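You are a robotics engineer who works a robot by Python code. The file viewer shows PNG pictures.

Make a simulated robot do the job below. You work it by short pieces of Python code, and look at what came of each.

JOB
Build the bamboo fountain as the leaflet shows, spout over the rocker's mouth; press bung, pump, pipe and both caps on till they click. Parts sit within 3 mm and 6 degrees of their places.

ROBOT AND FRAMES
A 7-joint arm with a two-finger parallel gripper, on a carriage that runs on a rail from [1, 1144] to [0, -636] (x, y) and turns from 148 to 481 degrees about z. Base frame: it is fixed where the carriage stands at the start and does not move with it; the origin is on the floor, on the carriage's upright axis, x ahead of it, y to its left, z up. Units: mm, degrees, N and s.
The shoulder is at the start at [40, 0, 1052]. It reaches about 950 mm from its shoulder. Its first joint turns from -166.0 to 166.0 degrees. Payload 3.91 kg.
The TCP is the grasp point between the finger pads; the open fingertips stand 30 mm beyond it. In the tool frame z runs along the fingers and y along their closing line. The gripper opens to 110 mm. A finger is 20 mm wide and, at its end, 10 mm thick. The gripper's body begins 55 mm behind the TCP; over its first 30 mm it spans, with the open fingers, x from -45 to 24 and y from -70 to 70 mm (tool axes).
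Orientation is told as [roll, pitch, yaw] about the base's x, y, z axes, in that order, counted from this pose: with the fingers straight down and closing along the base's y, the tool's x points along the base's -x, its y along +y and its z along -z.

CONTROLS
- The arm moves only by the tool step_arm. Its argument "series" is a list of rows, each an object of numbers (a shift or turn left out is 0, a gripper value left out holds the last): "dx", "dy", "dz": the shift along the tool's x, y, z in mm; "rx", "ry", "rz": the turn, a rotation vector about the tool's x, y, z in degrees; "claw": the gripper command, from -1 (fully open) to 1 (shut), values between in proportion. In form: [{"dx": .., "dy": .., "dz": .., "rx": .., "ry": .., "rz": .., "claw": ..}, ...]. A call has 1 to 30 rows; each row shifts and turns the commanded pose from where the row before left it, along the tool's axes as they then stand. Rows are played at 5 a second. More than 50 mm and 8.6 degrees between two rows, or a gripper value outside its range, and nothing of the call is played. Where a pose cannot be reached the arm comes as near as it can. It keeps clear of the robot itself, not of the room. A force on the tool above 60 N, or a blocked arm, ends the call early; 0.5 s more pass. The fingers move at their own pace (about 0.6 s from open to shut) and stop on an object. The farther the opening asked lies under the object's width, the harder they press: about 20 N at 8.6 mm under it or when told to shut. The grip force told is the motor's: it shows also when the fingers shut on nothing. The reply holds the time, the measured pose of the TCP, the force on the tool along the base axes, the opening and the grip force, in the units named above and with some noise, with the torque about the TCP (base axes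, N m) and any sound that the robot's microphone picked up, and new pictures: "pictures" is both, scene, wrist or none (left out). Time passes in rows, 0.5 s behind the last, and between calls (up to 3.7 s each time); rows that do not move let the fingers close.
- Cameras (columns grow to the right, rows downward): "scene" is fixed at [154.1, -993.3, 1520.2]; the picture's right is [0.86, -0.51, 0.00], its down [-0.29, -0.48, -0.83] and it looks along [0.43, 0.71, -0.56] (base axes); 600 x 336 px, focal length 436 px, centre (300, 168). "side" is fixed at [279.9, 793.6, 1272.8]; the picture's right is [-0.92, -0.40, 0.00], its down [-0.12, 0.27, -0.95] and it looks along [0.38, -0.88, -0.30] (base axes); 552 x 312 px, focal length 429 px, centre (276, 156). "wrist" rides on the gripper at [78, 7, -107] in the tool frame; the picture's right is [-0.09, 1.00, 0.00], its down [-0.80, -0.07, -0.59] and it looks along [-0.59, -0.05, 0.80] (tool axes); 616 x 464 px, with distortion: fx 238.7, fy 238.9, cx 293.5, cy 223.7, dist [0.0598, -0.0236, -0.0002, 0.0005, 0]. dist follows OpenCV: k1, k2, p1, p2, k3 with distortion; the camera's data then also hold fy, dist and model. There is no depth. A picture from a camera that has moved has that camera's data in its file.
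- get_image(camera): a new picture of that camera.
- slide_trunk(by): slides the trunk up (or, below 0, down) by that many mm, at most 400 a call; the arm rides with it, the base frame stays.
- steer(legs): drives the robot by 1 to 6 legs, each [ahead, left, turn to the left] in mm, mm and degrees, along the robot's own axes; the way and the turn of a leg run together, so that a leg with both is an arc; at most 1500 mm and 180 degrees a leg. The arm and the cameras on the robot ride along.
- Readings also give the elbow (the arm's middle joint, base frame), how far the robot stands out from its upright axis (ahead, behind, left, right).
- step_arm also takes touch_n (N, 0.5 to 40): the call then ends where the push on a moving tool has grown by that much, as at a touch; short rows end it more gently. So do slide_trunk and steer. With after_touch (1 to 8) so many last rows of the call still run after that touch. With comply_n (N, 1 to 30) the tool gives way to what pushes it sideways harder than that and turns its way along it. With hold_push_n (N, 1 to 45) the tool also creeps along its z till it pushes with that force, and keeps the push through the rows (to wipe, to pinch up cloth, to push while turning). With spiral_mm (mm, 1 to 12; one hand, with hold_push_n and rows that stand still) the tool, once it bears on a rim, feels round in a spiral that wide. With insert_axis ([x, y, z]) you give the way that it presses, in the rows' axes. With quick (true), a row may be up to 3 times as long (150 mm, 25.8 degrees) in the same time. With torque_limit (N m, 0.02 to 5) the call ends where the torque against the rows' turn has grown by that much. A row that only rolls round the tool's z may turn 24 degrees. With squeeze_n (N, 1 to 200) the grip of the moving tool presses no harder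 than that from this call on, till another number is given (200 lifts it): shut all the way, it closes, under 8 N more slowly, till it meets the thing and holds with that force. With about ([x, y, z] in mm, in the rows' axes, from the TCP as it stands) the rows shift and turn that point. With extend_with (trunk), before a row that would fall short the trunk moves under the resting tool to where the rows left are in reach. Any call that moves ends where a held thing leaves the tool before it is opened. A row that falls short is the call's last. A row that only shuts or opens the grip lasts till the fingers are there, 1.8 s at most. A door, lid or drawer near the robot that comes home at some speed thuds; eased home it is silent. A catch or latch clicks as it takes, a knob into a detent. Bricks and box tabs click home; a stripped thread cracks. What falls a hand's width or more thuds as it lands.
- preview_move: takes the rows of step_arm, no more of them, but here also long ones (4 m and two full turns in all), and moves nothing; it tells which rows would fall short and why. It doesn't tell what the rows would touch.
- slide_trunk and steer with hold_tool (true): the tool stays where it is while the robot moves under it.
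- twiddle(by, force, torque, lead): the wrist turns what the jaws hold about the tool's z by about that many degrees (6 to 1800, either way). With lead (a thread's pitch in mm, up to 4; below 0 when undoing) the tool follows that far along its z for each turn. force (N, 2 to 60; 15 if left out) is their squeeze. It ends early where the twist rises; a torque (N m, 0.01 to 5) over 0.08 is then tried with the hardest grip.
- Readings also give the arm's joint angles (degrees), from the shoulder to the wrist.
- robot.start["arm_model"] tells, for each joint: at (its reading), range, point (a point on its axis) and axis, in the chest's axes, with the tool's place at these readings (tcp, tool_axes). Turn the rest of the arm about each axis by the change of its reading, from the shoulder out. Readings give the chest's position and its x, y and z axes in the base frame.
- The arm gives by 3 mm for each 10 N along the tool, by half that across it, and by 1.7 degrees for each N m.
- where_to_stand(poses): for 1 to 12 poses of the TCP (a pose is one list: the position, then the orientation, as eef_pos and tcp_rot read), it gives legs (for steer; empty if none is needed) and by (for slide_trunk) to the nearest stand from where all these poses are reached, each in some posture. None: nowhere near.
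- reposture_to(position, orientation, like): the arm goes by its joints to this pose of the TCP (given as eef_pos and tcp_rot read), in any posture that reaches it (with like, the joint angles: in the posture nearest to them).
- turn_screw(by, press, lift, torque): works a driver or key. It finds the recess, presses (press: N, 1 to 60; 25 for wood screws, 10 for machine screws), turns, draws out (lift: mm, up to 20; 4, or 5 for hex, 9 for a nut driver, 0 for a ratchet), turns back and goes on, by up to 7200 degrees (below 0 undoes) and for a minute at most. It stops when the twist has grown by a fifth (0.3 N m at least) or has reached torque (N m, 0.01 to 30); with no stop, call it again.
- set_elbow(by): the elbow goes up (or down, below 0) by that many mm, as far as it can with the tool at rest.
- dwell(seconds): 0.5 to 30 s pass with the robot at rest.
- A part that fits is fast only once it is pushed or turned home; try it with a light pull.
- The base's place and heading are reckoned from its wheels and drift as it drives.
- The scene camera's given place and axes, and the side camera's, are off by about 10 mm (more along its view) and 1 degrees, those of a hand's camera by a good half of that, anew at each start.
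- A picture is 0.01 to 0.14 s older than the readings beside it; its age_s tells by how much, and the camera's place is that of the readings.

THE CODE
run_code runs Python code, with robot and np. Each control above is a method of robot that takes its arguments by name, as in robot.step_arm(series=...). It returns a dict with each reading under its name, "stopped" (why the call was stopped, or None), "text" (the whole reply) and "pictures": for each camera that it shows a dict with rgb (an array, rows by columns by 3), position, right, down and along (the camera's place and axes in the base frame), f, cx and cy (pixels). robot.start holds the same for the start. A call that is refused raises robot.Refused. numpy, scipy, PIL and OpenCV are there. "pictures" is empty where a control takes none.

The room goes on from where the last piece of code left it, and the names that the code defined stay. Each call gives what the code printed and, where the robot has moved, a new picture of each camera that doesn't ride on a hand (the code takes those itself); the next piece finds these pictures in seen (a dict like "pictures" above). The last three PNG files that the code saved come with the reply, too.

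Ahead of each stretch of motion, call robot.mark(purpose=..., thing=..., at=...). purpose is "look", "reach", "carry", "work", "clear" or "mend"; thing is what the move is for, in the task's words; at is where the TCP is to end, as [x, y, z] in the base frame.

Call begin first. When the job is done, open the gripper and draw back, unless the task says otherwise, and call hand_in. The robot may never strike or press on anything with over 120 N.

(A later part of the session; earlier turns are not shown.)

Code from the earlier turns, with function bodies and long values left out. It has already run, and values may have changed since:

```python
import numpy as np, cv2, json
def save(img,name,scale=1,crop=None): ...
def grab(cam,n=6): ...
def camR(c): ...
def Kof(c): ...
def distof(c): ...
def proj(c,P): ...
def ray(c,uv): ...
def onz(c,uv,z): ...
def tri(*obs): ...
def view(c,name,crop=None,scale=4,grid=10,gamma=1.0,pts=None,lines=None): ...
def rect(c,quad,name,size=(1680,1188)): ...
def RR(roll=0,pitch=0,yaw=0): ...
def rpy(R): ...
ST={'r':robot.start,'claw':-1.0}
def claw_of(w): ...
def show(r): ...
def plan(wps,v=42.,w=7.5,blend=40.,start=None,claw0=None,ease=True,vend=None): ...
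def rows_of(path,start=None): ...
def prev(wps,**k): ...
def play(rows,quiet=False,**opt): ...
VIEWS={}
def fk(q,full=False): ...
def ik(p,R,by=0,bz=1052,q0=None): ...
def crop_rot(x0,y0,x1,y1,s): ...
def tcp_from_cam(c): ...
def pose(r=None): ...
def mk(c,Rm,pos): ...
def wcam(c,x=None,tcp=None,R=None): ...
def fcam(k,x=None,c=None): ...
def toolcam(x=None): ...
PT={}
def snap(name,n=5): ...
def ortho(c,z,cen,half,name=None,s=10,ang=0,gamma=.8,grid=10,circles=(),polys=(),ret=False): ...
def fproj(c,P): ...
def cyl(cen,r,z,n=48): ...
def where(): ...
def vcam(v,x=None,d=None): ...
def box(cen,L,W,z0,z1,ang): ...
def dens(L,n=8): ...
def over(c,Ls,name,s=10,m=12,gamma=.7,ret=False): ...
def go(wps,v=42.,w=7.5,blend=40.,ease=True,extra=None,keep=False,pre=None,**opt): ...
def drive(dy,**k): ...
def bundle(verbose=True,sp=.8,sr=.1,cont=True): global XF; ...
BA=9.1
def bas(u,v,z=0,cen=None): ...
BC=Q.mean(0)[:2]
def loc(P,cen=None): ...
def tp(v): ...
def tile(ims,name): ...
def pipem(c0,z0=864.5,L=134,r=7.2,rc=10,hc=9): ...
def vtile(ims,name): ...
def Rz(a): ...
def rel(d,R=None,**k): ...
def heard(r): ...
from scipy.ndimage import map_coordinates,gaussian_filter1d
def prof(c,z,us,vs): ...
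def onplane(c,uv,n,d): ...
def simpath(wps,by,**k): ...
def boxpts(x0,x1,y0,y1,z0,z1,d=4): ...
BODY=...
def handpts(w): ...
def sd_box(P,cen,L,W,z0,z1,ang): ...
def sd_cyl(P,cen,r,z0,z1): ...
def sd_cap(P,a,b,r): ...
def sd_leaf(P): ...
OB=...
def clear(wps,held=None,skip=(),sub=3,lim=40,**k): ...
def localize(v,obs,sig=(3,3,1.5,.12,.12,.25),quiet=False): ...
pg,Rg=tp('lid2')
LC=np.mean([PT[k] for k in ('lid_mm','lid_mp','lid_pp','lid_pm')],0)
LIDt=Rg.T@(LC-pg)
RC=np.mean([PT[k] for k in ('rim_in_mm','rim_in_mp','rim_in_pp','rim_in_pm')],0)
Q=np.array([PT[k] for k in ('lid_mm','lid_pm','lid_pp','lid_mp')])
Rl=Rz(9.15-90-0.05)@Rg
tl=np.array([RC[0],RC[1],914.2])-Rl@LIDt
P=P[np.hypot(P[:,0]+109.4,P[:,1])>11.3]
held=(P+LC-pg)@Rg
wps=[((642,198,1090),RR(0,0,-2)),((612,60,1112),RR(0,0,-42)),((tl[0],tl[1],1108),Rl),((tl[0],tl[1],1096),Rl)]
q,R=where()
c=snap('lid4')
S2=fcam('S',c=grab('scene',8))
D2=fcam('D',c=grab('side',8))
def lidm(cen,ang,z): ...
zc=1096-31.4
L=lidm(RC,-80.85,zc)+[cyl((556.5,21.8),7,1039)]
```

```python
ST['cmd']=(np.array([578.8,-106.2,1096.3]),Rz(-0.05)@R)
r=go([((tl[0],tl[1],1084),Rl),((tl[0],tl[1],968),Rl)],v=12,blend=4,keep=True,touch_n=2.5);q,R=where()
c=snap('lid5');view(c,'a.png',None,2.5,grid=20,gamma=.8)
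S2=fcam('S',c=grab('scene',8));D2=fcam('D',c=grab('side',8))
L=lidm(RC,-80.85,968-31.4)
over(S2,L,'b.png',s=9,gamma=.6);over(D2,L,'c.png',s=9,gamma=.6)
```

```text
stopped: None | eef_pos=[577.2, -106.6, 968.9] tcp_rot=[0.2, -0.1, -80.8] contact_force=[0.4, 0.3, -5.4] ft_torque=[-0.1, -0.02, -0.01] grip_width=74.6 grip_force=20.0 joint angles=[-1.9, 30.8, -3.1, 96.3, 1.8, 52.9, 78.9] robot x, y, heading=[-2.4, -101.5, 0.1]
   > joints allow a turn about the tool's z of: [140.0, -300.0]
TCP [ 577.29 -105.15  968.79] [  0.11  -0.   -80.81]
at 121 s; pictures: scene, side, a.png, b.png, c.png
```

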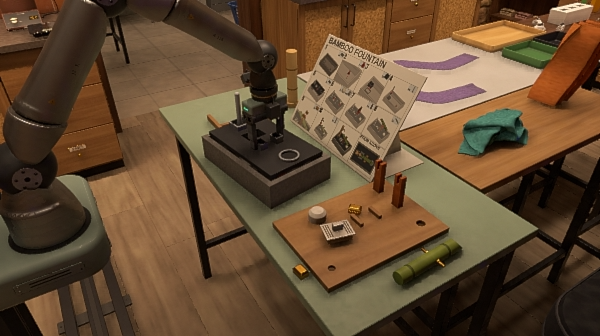

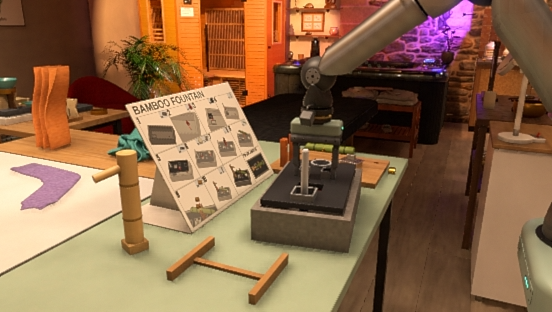

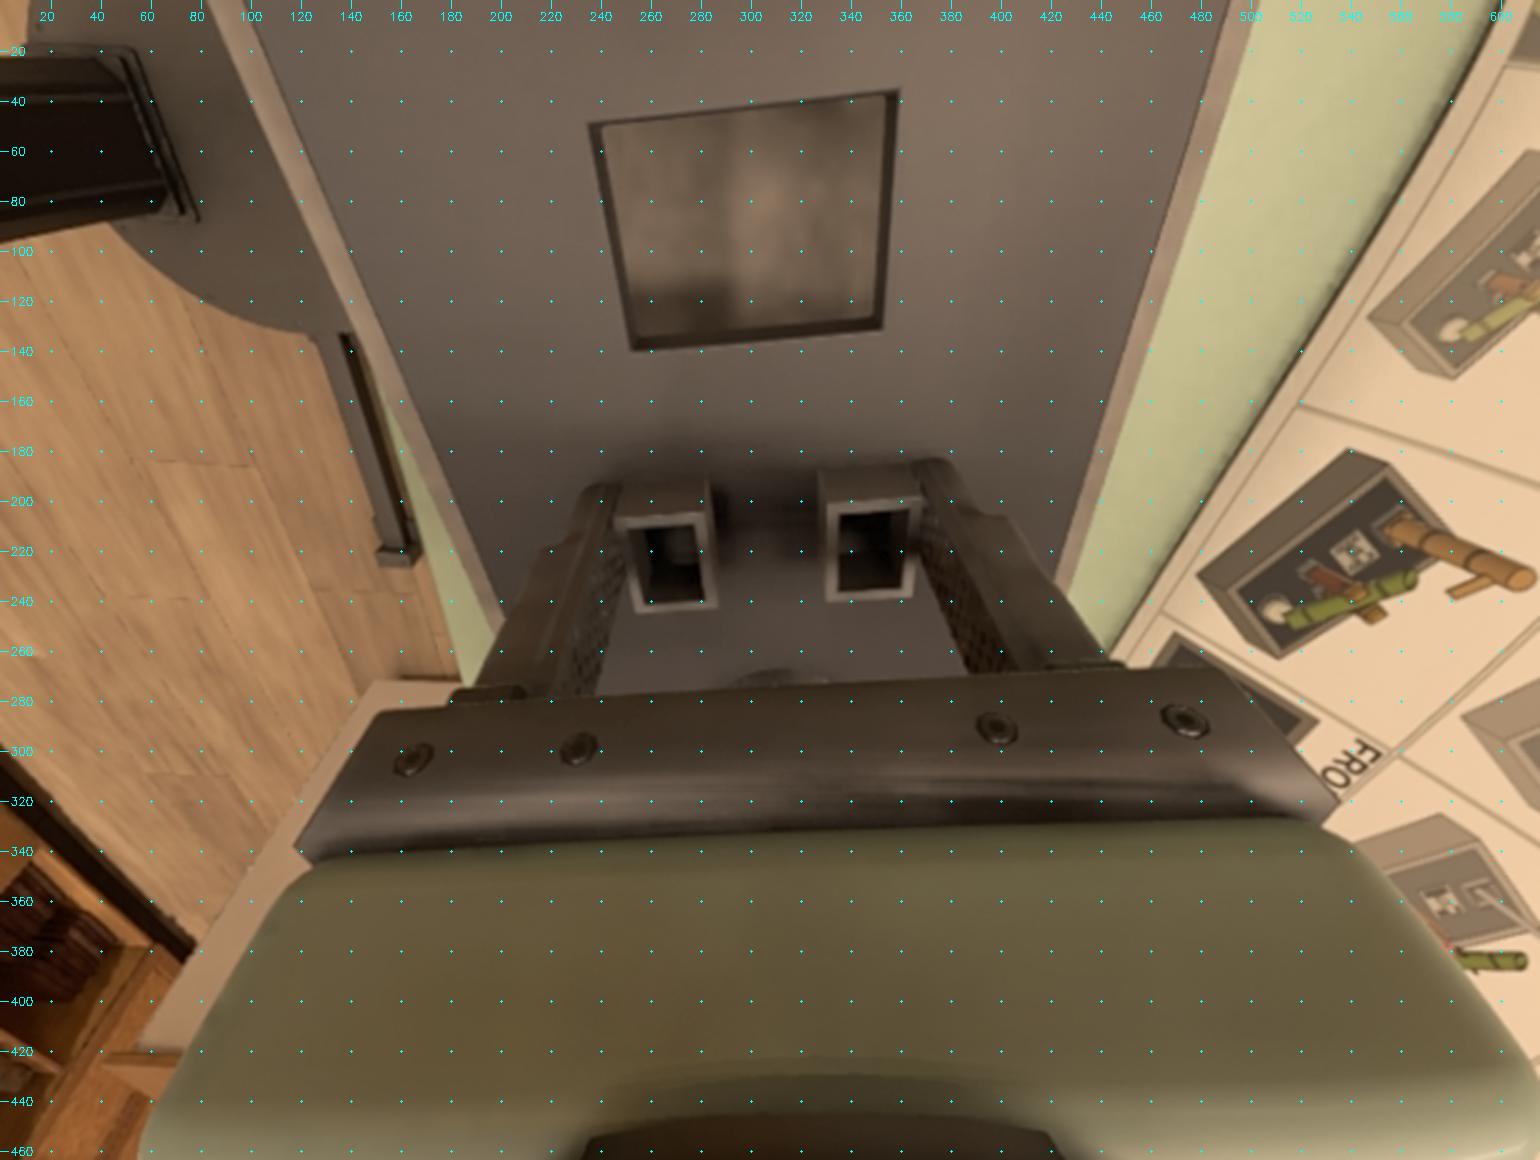

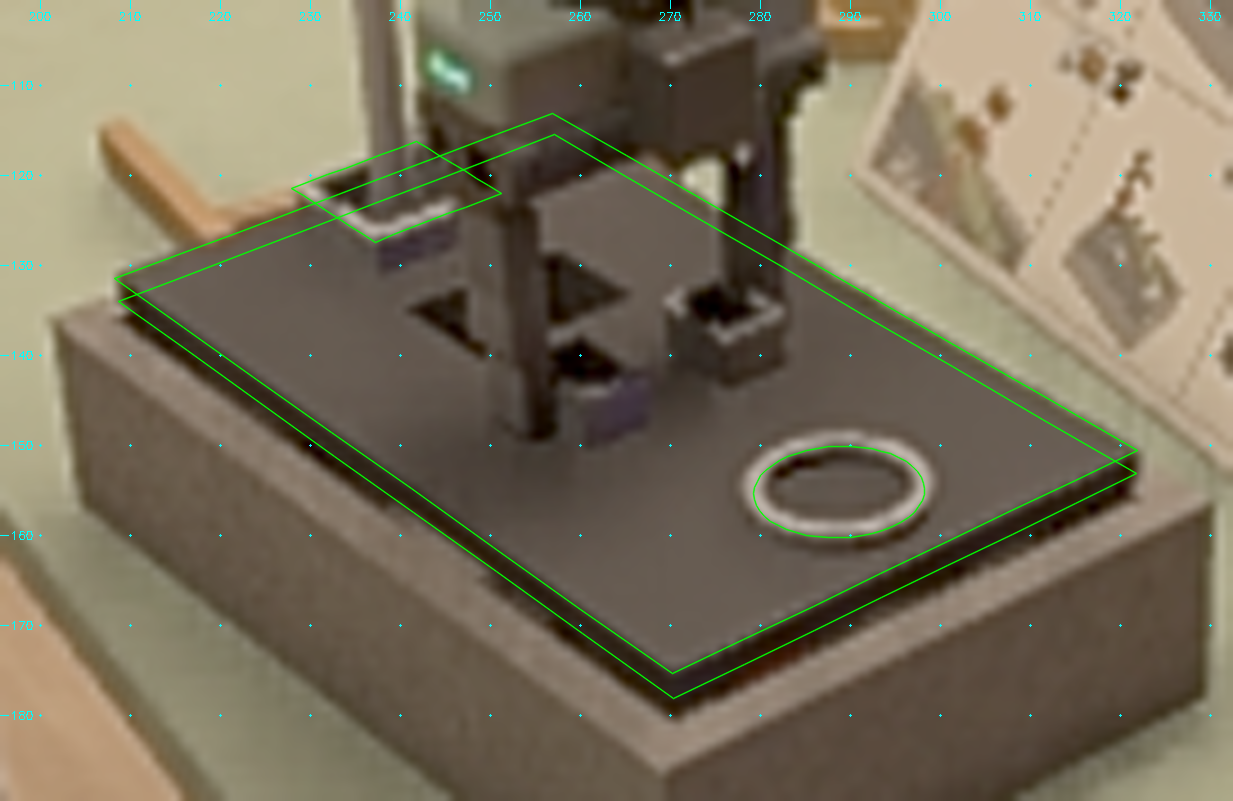

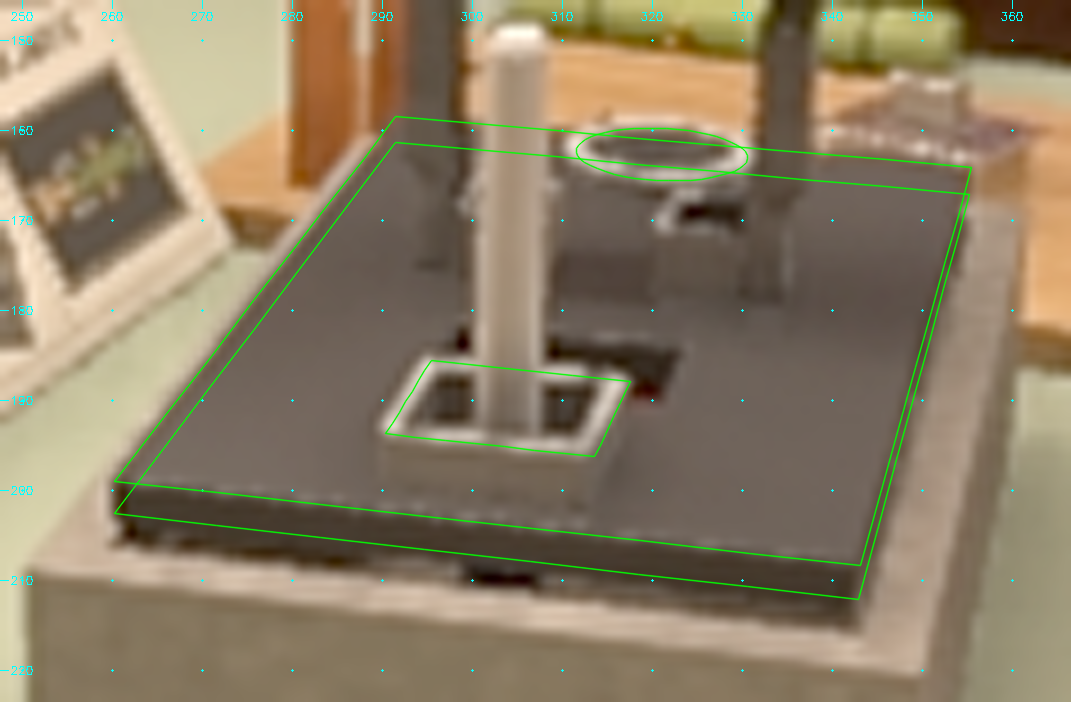

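```python
def edge(c,P0,n,rng=4,sgn=0,sig=.35,chan=None):
    """strongest edge along direction n (3D) through each point of P0; returns offsets in mm"""
    g=c['rgb'].astype(float); g=g.mean(2) if chan is None else g@np.array(chan,float)
    t=np.arange(-rng,rng+.001,.05);out=[]
    for p_ in np.atleast_2d(P0):
        uv=fproj(c,p_+t[:,None]*np.array(n));f=map_coordinates(g,[uv[:,1],uv[:,0]],order=3,mode='nearest');d=gaussian_filter1d(f,sig/.05,order=1,mode='nearest')
        out.append(t[np.argmax(np.abs(d) if sgn==0 else sgn*d)])
    return np.array(out)
eu=bas(1,0)-bas(0,0);ev=bas(0,1)-bas(0,0)
vs=np.arange(-40,71,10.);zl=q[2]-31.4
for sg in (-1,1):
    rim=sg*99.5+edge(c,[bas(sg*99.5,v_,921.1,RC) for v_ in vs],eu,3.5,chan=(0,1,0) if sg>0 else (1,1,1))
    lid=sg*83.9+edge(c,[bas(sg*83.9,v_,zl,RC) for v_ in vs],eu,3)
    print(sg,'rim',rim,'\n   lid',lid)
ortho(c,921.1,RC,(115,85),'a.png',s=6,ang=BA,grid=10,gamma=.8)
```

```text
-1 rim [-100.2  -100.35 -100.35 -100.5  -100.45 -102.25 -100.65 -100.3  -100.4  -100.5  -100.45 -100.45] 
   lid [-84.1  -84.15 -84.2  -84.25 -84.1  -84.25 -84.25 -84.25 -84.3  -84.25 -84.2  -84.2 ]
1 rim [ 99.9   99.95  99.9  100.1  100.05 100.15 100.05 100.2  100.   100.2  100.2  100.15] 
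   lid [84.3  84.45 84.5  84.45 84.45 84.6  84.5  84.7  84.75 84.85 84.95 84.85]
at 121 s; pictures: a.png
```

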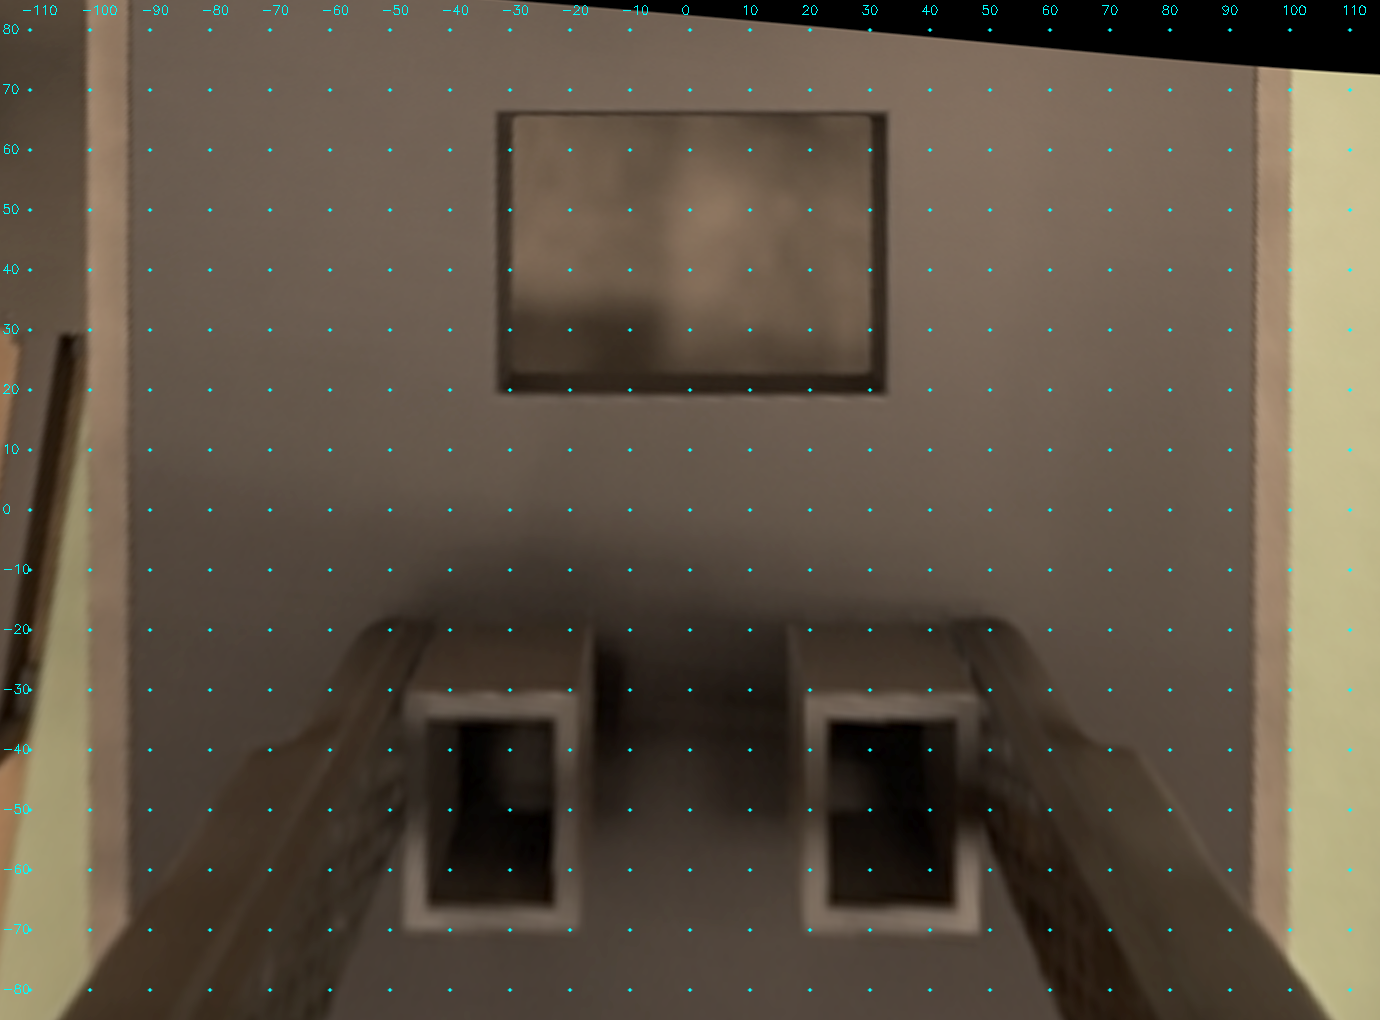

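```python
rows=[rel(-0.35*eu+[0,0,-2],R,rz=-0.08),rel([0,0,-3],R)]+[rel([0,0,-2.5],R)]*7+[rel([0,0,-1.5],R)]*3
r=play(rows,touch_n=4);q1,_=where();print('sunk',q[2]-q1[2])
c=snap('lid6');view(c,'a.png',None,2.5,grid=20,gamma=.8)
```

```text
stopped: stopped in row 10: the force on the tool changed by as much as was asked; the commanded pose now lies on the row's line, as far along as the tool got | eef_pos=[578.3, -105.6, 948.7] tcp_rot=[0.1, -0.1, -80.8] contact_force=[-0.1, 0.4, -5.4] ft_torque=[-0.1, 0.0, 0.0] grip_width=74.6 grip_force=19.6 joint angles=[-0.7, 32.3, -1.6, 97.0, 1.0, 50.6, 79.6] robot x, y, heading=[-2.4, -101.5, 0.1]
   > joints allow a turn about the tool's z of: [140.0, -300.0]
   > stopped in row 10: the force on the tool changed by as much as was asked; the commanded pose now lies on the row's line, as far along as the tool got
TCP [ 579.53 -106.79  948.12] [  0.05  -0.02 -80.78]
sunk 20.67274019858587
at 123 s; pictures: scene, side, a.png
```

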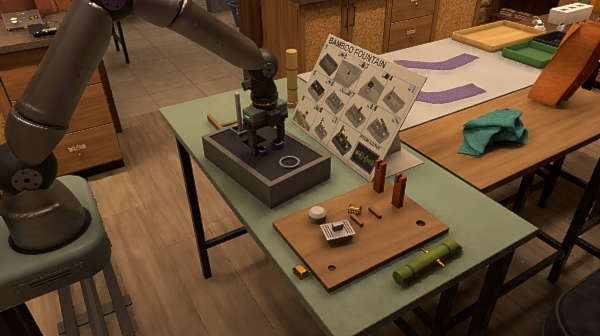

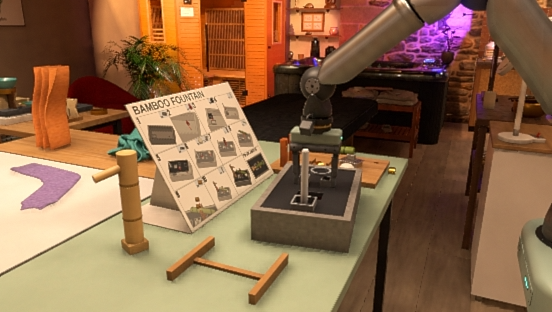

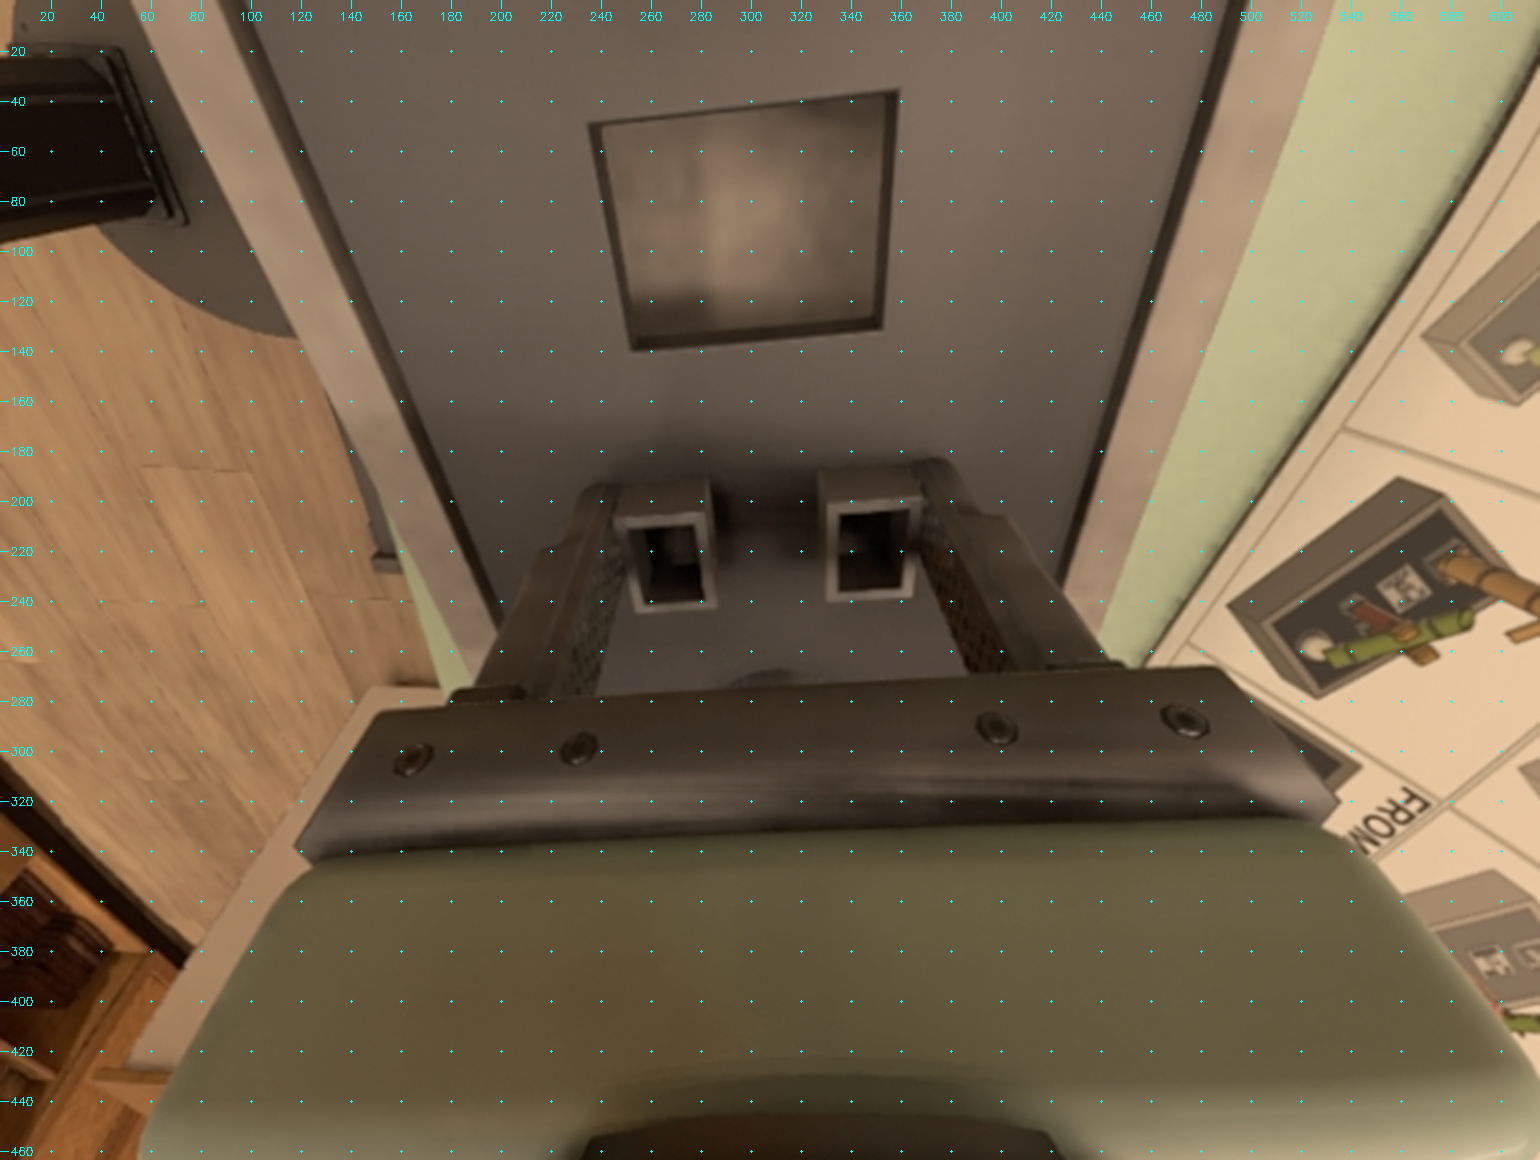

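```python
r=play([rel([0,0,-1.5],R),rel([0,0,-1.3],R),{},{}]);q1,_=where();print('sunk',q[2]-q1[2])
c=snap('lid7')
vs=np.arange(-40,61,20.)
for sg in (-1,1):
    print(sg,'rim out',sg*99.5+edge(c,[bas(sg*99.5,v_,921.1,RC) for v_ in vs],eu,3.5,chan=(0,1,0)),'rim in',sg*84.8+edge(c,[bas(sg*84.8,v_,921.1,RC) for v_ in vs],eu,2))
S2=fcam('S',c=grab('scene',8));D2=fcam('D',c=grab('side',8))
L=lidm(RC,-80.85,916)[1:]
over(S2,L,'b.png',s=9,gamma=.6);over(D2,L,'c.png',s=9,gamma=.6)
```

```text
stopped: None | eef_pos=[578.4, -105.6, 948.6] tcp_rot=[0.1, -0.1, -80.8] contact_force=[0.5, 0.5, 2.5] ft_torque=[-0.03, 0.1, 0.05] grip_width=74.6 grip_force=20.1 joint angles=[-0.7, 32.4, -1.6, 96.9, 1.0, 50.6, 79.5] robot x, y, heading=[-2.4, -101.5, 0.1]
   > mean force: [0.19, 0.15, 1.94]
   > joints allow a turn about the tool's z of: [140.0, -300.0]
TCP [ 579.66 -106.83  947.98] [  0.05   0.01 -80.74]
sunk 20.818245123780116
-1 rim out [ -98.4  -100.5   -98.45  -98.25  -98.5   -98.55] rim in [-83.75 -83.85 -83.85 -83.8  -83.85 -83.9 ]
1 rim out [101.4  101.45 101.5  101.4  101.6  101.5 ] rim in [86.45 86.45 86.5  86.5  83.55 86.55]
at 124 s; pictures: scene, side, b.png, c.png
```

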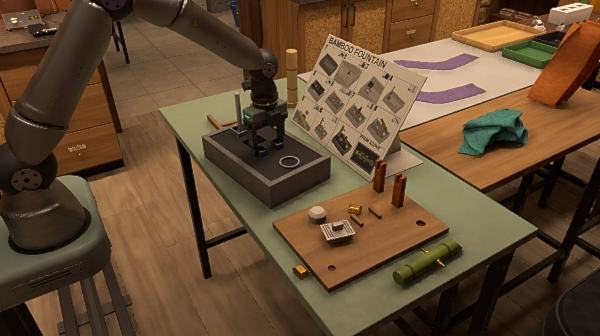

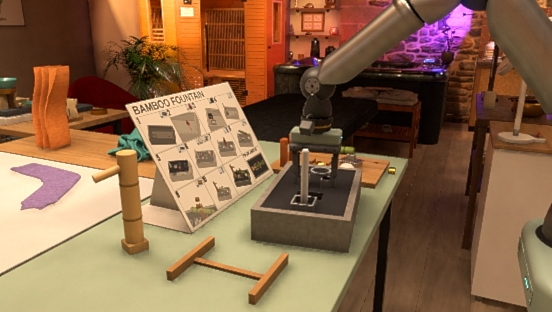

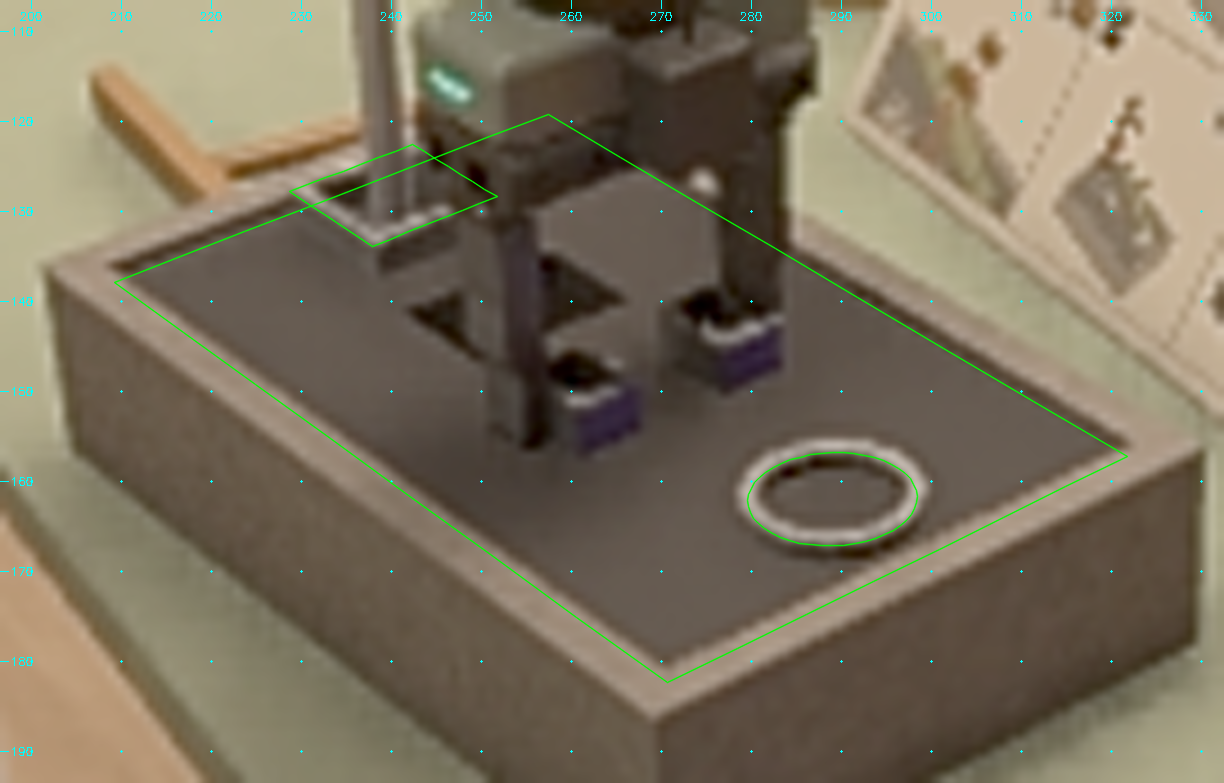

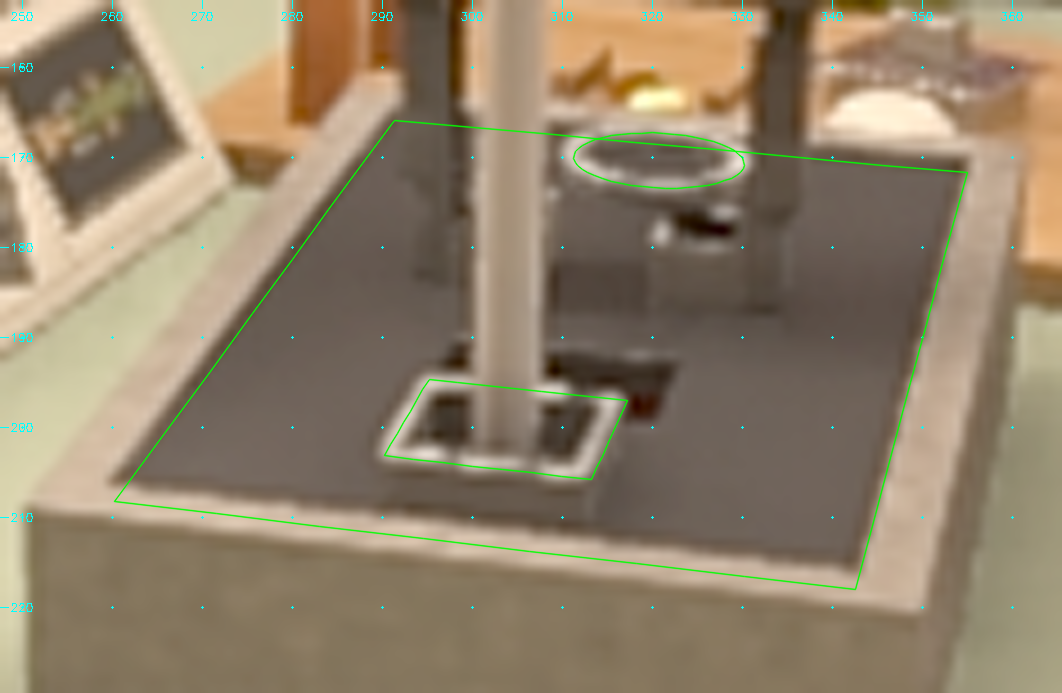

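```python
import inspect
print(where())
print(ST['claw'], ST.get('cmd'))
print(OB.keys())
```

```text
TCP [ 579.66 -106.83  947.98] [  0.05   0.01 -80.74]
(array([ 579.66, -106.83,  947.98]), array([[-0.16,  0.99,  0.  ],
       [ 0.99,  0.16,  0.  ],
       [ 0.  ,  0.  , -1.  ]]))
1.0 (array([ 577.43, -105.73,  968.  ]), array([[-0.16,  0.99, -0.  ],
       [ 0.99,  0.16, -0.  ],
       [-0.  , -0.  , -1.  ]]))
dict_keys(['table', 'board', 'leaflet', 'basin', 'pump', 'pipe', 'spout', 'post1', 'post2', 'stone', 'grate'])
at 124 s; pictures: none, as the robot has not moved
```

```python
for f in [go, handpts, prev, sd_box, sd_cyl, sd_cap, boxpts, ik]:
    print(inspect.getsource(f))
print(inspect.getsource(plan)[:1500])
print(ST['r']['text'])
S=fcam('S',c=grab('scene',8)); D=fcam('D',c=grab('side',8))
view(S,'s.png',None,2,grid=50); view(D,'d.png',None,2,grid=50)
```

```text
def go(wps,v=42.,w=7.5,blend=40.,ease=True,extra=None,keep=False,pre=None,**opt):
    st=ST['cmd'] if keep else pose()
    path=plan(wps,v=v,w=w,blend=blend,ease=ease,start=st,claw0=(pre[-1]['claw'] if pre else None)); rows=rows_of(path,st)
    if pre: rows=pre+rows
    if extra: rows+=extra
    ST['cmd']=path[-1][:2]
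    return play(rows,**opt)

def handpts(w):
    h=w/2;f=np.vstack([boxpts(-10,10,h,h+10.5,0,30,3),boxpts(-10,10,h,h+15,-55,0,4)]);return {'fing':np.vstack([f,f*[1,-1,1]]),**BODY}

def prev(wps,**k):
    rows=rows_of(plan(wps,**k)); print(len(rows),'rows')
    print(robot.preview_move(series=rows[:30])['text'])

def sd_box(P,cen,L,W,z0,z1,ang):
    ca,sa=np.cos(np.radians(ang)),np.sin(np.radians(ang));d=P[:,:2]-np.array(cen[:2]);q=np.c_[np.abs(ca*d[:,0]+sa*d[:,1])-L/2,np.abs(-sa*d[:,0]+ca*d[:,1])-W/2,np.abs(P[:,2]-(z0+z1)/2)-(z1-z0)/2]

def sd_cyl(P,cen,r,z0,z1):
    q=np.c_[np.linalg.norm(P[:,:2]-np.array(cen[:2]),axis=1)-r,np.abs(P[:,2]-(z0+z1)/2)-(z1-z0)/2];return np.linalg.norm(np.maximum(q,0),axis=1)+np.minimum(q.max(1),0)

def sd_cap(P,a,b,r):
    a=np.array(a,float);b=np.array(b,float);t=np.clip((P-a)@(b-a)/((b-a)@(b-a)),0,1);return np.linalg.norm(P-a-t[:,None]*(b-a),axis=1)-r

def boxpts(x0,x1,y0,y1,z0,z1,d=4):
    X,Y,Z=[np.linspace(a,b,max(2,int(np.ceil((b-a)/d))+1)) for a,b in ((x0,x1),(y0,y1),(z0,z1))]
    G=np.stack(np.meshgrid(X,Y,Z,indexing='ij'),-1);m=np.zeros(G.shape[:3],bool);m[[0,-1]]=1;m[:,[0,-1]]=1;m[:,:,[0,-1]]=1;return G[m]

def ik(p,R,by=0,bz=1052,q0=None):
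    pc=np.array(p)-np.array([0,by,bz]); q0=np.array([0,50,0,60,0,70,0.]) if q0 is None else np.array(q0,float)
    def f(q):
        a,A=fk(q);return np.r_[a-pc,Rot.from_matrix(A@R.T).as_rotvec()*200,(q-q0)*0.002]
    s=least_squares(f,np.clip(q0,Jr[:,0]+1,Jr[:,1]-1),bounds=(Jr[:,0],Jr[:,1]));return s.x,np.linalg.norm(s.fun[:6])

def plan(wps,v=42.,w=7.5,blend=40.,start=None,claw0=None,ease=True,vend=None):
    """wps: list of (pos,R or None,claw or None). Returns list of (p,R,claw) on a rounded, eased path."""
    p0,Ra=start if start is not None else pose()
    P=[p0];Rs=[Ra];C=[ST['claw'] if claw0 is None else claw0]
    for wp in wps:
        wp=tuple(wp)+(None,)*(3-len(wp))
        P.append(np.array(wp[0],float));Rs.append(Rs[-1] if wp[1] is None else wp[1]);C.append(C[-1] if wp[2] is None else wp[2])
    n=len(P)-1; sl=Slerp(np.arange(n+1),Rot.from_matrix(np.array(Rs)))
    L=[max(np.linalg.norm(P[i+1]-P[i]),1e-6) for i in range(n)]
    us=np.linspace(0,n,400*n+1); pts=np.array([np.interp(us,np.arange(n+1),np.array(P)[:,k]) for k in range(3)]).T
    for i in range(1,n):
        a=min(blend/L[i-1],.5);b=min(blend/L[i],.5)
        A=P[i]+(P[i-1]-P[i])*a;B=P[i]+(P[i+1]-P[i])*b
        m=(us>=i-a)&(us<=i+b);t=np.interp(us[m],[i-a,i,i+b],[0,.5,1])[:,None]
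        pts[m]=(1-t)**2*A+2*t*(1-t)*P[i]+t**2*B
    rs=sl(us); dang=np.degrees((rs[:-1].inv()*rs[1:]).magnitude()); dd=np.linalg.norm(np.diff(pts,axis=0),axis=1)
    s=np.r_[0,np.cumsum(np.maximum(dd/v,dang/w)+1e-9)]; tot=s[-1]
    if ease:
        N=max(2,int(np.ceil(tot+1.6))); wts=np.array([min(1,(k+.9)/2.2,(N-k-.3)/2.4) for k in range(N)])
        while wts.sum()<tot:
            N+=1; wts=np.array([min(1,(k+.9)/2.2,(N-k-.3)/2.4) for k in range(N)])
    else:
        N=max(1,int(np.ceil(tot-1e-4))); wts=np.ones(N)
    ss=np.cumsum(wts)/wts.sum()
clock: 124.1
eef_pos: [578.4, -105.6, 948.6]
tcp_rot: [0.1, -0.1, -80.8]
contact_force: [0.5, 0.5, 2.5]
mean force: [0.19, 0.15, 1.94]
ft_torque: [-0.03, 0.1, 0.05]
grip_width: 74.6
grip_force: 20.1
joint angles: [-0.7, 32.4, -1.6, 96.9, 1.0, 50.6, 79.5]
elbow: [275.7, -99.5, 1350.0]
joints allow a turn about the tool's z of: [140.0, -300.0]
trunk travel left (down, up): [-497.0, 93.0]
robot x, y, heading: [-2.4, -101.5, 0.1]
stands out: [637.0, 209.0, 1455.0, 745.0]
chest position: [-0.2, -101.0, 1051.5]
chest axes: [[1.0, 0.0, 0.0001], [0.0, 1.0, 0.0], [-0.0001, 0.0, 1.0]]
at 124 s; pictures: s.png, d.png
```

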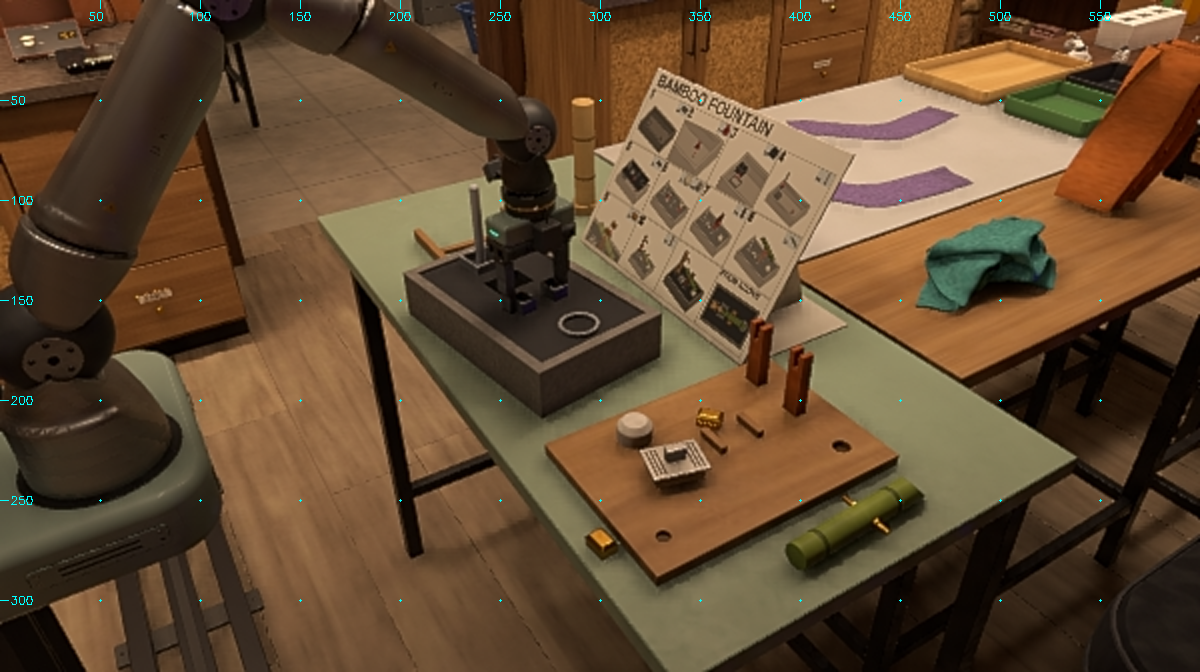

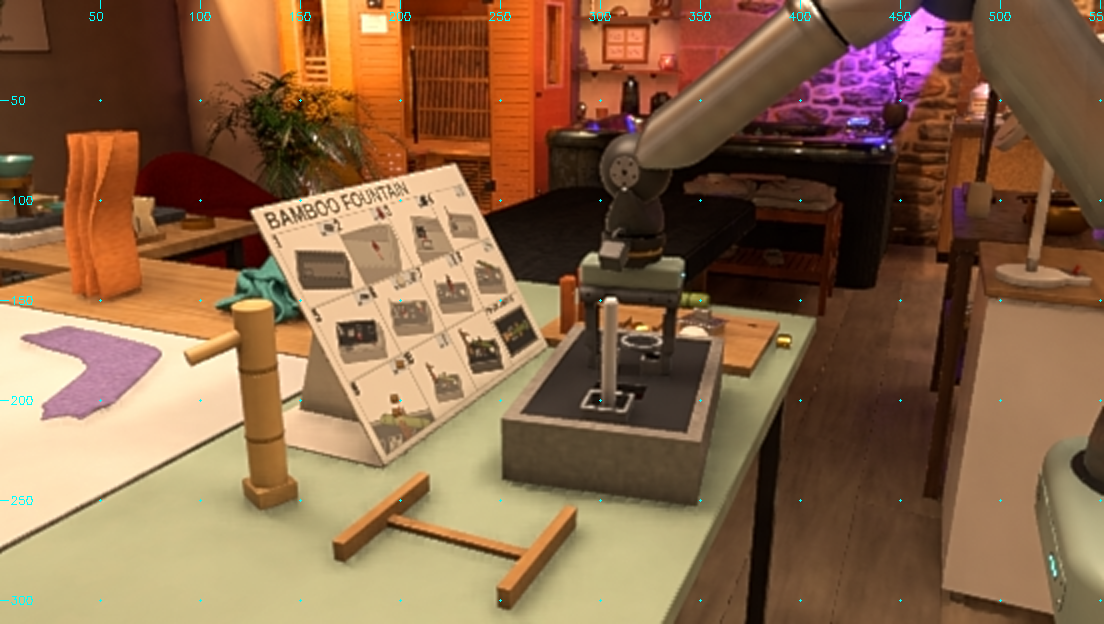

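```python
p,R=pose()
robot.mark(purpose='clear',thing='lid',at=[float(p[0]),float(p[1]),1015.])
r=go([(p+[0,0,67],R,claw_of(92))],pre=[dict(claw=claw_of(92))],v=30)
print(heard(r))
W=snap('lid_done'); view(W,'w.png',None,2,grid=50)
print(list(VIEWS.keys()))
print({k:(v.min(0),v.max(0)) for k,v in BODY.items()})
```

```text
stopped: None | eef_pos=[576.7, -105.2, 1013.1] tcp_rot=[0.2, -0.1, -80.8] contact_force=[-0.2, 1.1, -0.4] ft_torque=[-0.04, 0.0, 0.01] grip_width=91.6 grip_force=0.0 joint angles=[-1.1, 27.5, -2.1, 93.5, 1.0, 59.0, 79.5] robot x, y, heading=[-2.4, -101.5, 0.1]
   > joints allow a turn about the tool's z of: [140.0, -300.0]
[]
['W0', 'A', 'B', 'bung0', 'bung1', 'bung2', 'bung3', 'bung4', 'pump0', 'pump1', 'pump2', 'pump3', 'pipe0', 'pipe1', 'pipe2', 'pipe3', 'pipe4', 'pipe5', 'pipe6', 'pipe7', 'pipe8', 'pipe9', 'pipe10', 'pipe11', 'pipe12', 'lid0', 'pipe13', 'pipe14', 'pipe15', 'pipe16', 'pipe17', 'lid1', 'lid2', 'lid3', 'lid4', 'lid5', 'lid6', 'lid7', 'lid_done']
{'body': (array([ -46.,  -70., -230.]), array([ 45.,  70., -55.])), 'cam': (array([  40.,  -20., -140.]), array([112.,  20., -96.]))}
at 126 s; pictures: scene, side, w.png
```

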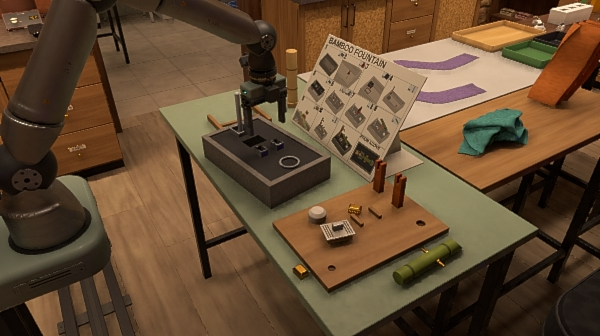

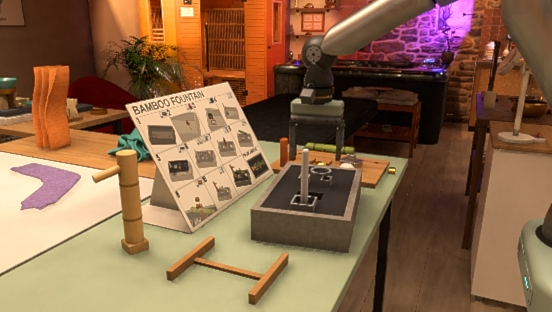

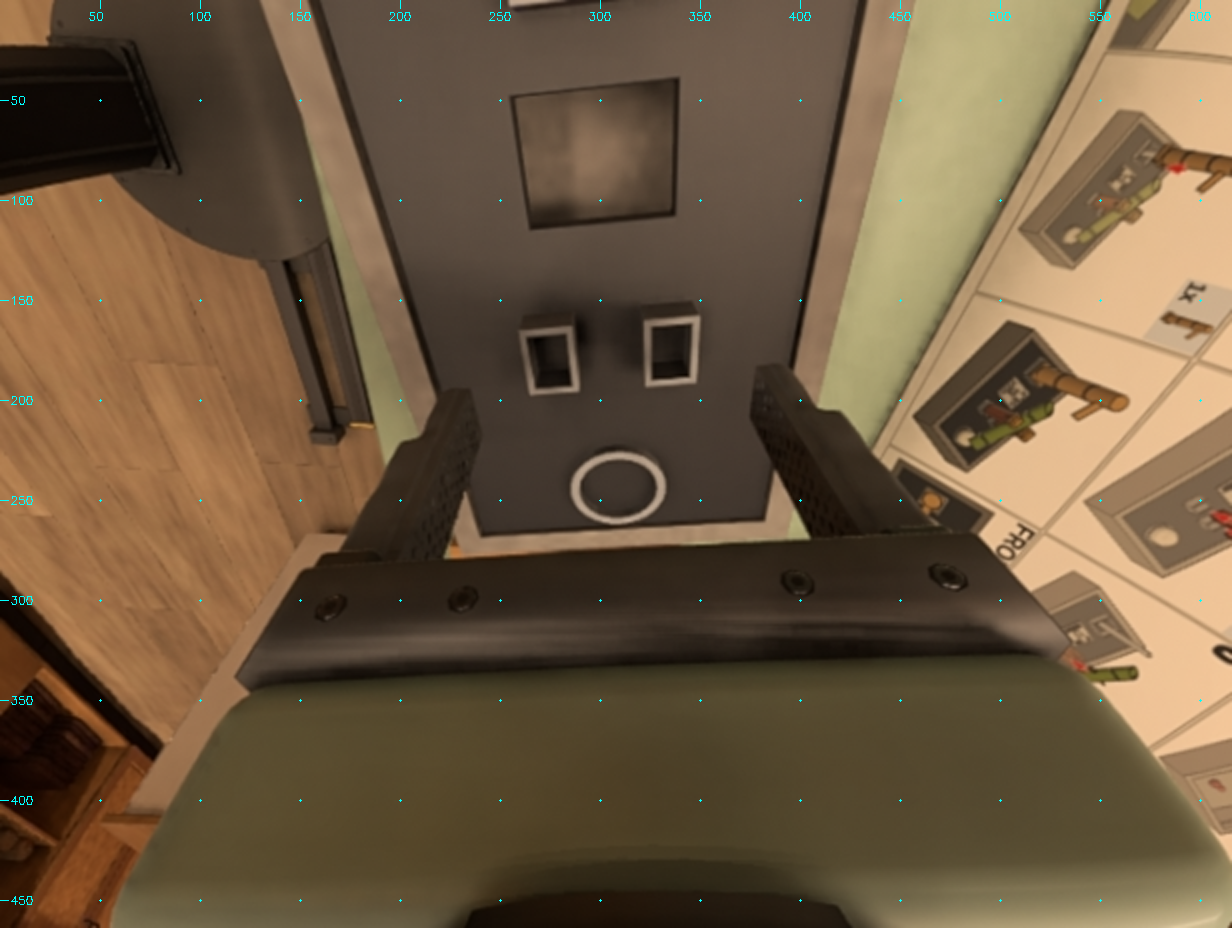

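```python
W=vcam('lid_done')
print({k:np.round(v,1) for k,v in PT.items() if k.startswith(('bas','rim','gr','stone','pin','p2','p1','spout'))})
print(BC,RC,BA)
ortho(W,921.2,RC,(95,160),'o1.png',s=4,ang=BA,grid=10)
ortho(W,934.7,bas(0,-25.6,0,RC),(50,30),'o2.png',s=12,ang=BA,grid=5)
ortho(W,922.9,bas(0,-110.9,0,RC),(40,40),'o3.png',s=12,ang=BA,grid=5,circles=[(0,0,25.5)])
```

```text
{'bas_t_mm': array([ 501.4, -260.4,  921.1]), 'bas_b_mm': array([ 501.7, -260. ,  851.4]), 'bas_t_pm': array([ 698. , -228.9,  921.1]), 'bas_t_pp': array([647.2,  86.5, 921.2]), 'bas_t_mp': array([450.8,  54.7, 921. ]), 'bas_b_mp': array([450.7,  53.7, 851.5]), 'stone': array([ 567.7, -364.3,  892.9]), 'spout': array([ 840.6,  211.2, 1047.9]), 'gr_mp': array([ 548.6, -403.8,  885.5]), 'gr_mm': array([ 536.1, -451.4,  885.5]), 'gr_pm': array([ 599.2, -467.7,  885.5]), 'gr_pp': array([ 611.6, -420. ,  885.4]), 'rim_in_mm': array([ 513.5, -243.5,  921.1]), 'bas_b_pm': array([ 697.9, -228.5,  851.4]), 'rim_in_pp': array([635.3,  69.3, 921. ]), 'rim_in_mp': array([467.6,  42.1, 921.1]), 'p2_mm': array([ 753.3, -432.7,  950. ]), 'p2_mp': array([ 752.5, -409.4,  950. ]), 'p2_pm': array([ 768.9, -432.6,  950. ]), 'p2_pp': array([ 769.4, -409.2,  950.1]), 'p1_pm': array([ 768.7, -362.4,  950. ]), 'p2_slot_m': array([ 753. , -424.8,  928.3]), 'p2_slot_p': array([ 752.5, -417.2,  928.5]), 'pin_p': array([ 704.7, -562.4,  864.7]), 'pin_m': array([ 706.8, -623.1,  865.4]), 'rim_in_pm': array([ 680.7, -216.3,  921. ])}
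[573.69 -86.21] [574.26 -87.07 921.05] 9.1
at 126 s; pictures: o1.png, o2.png, o3.png
```

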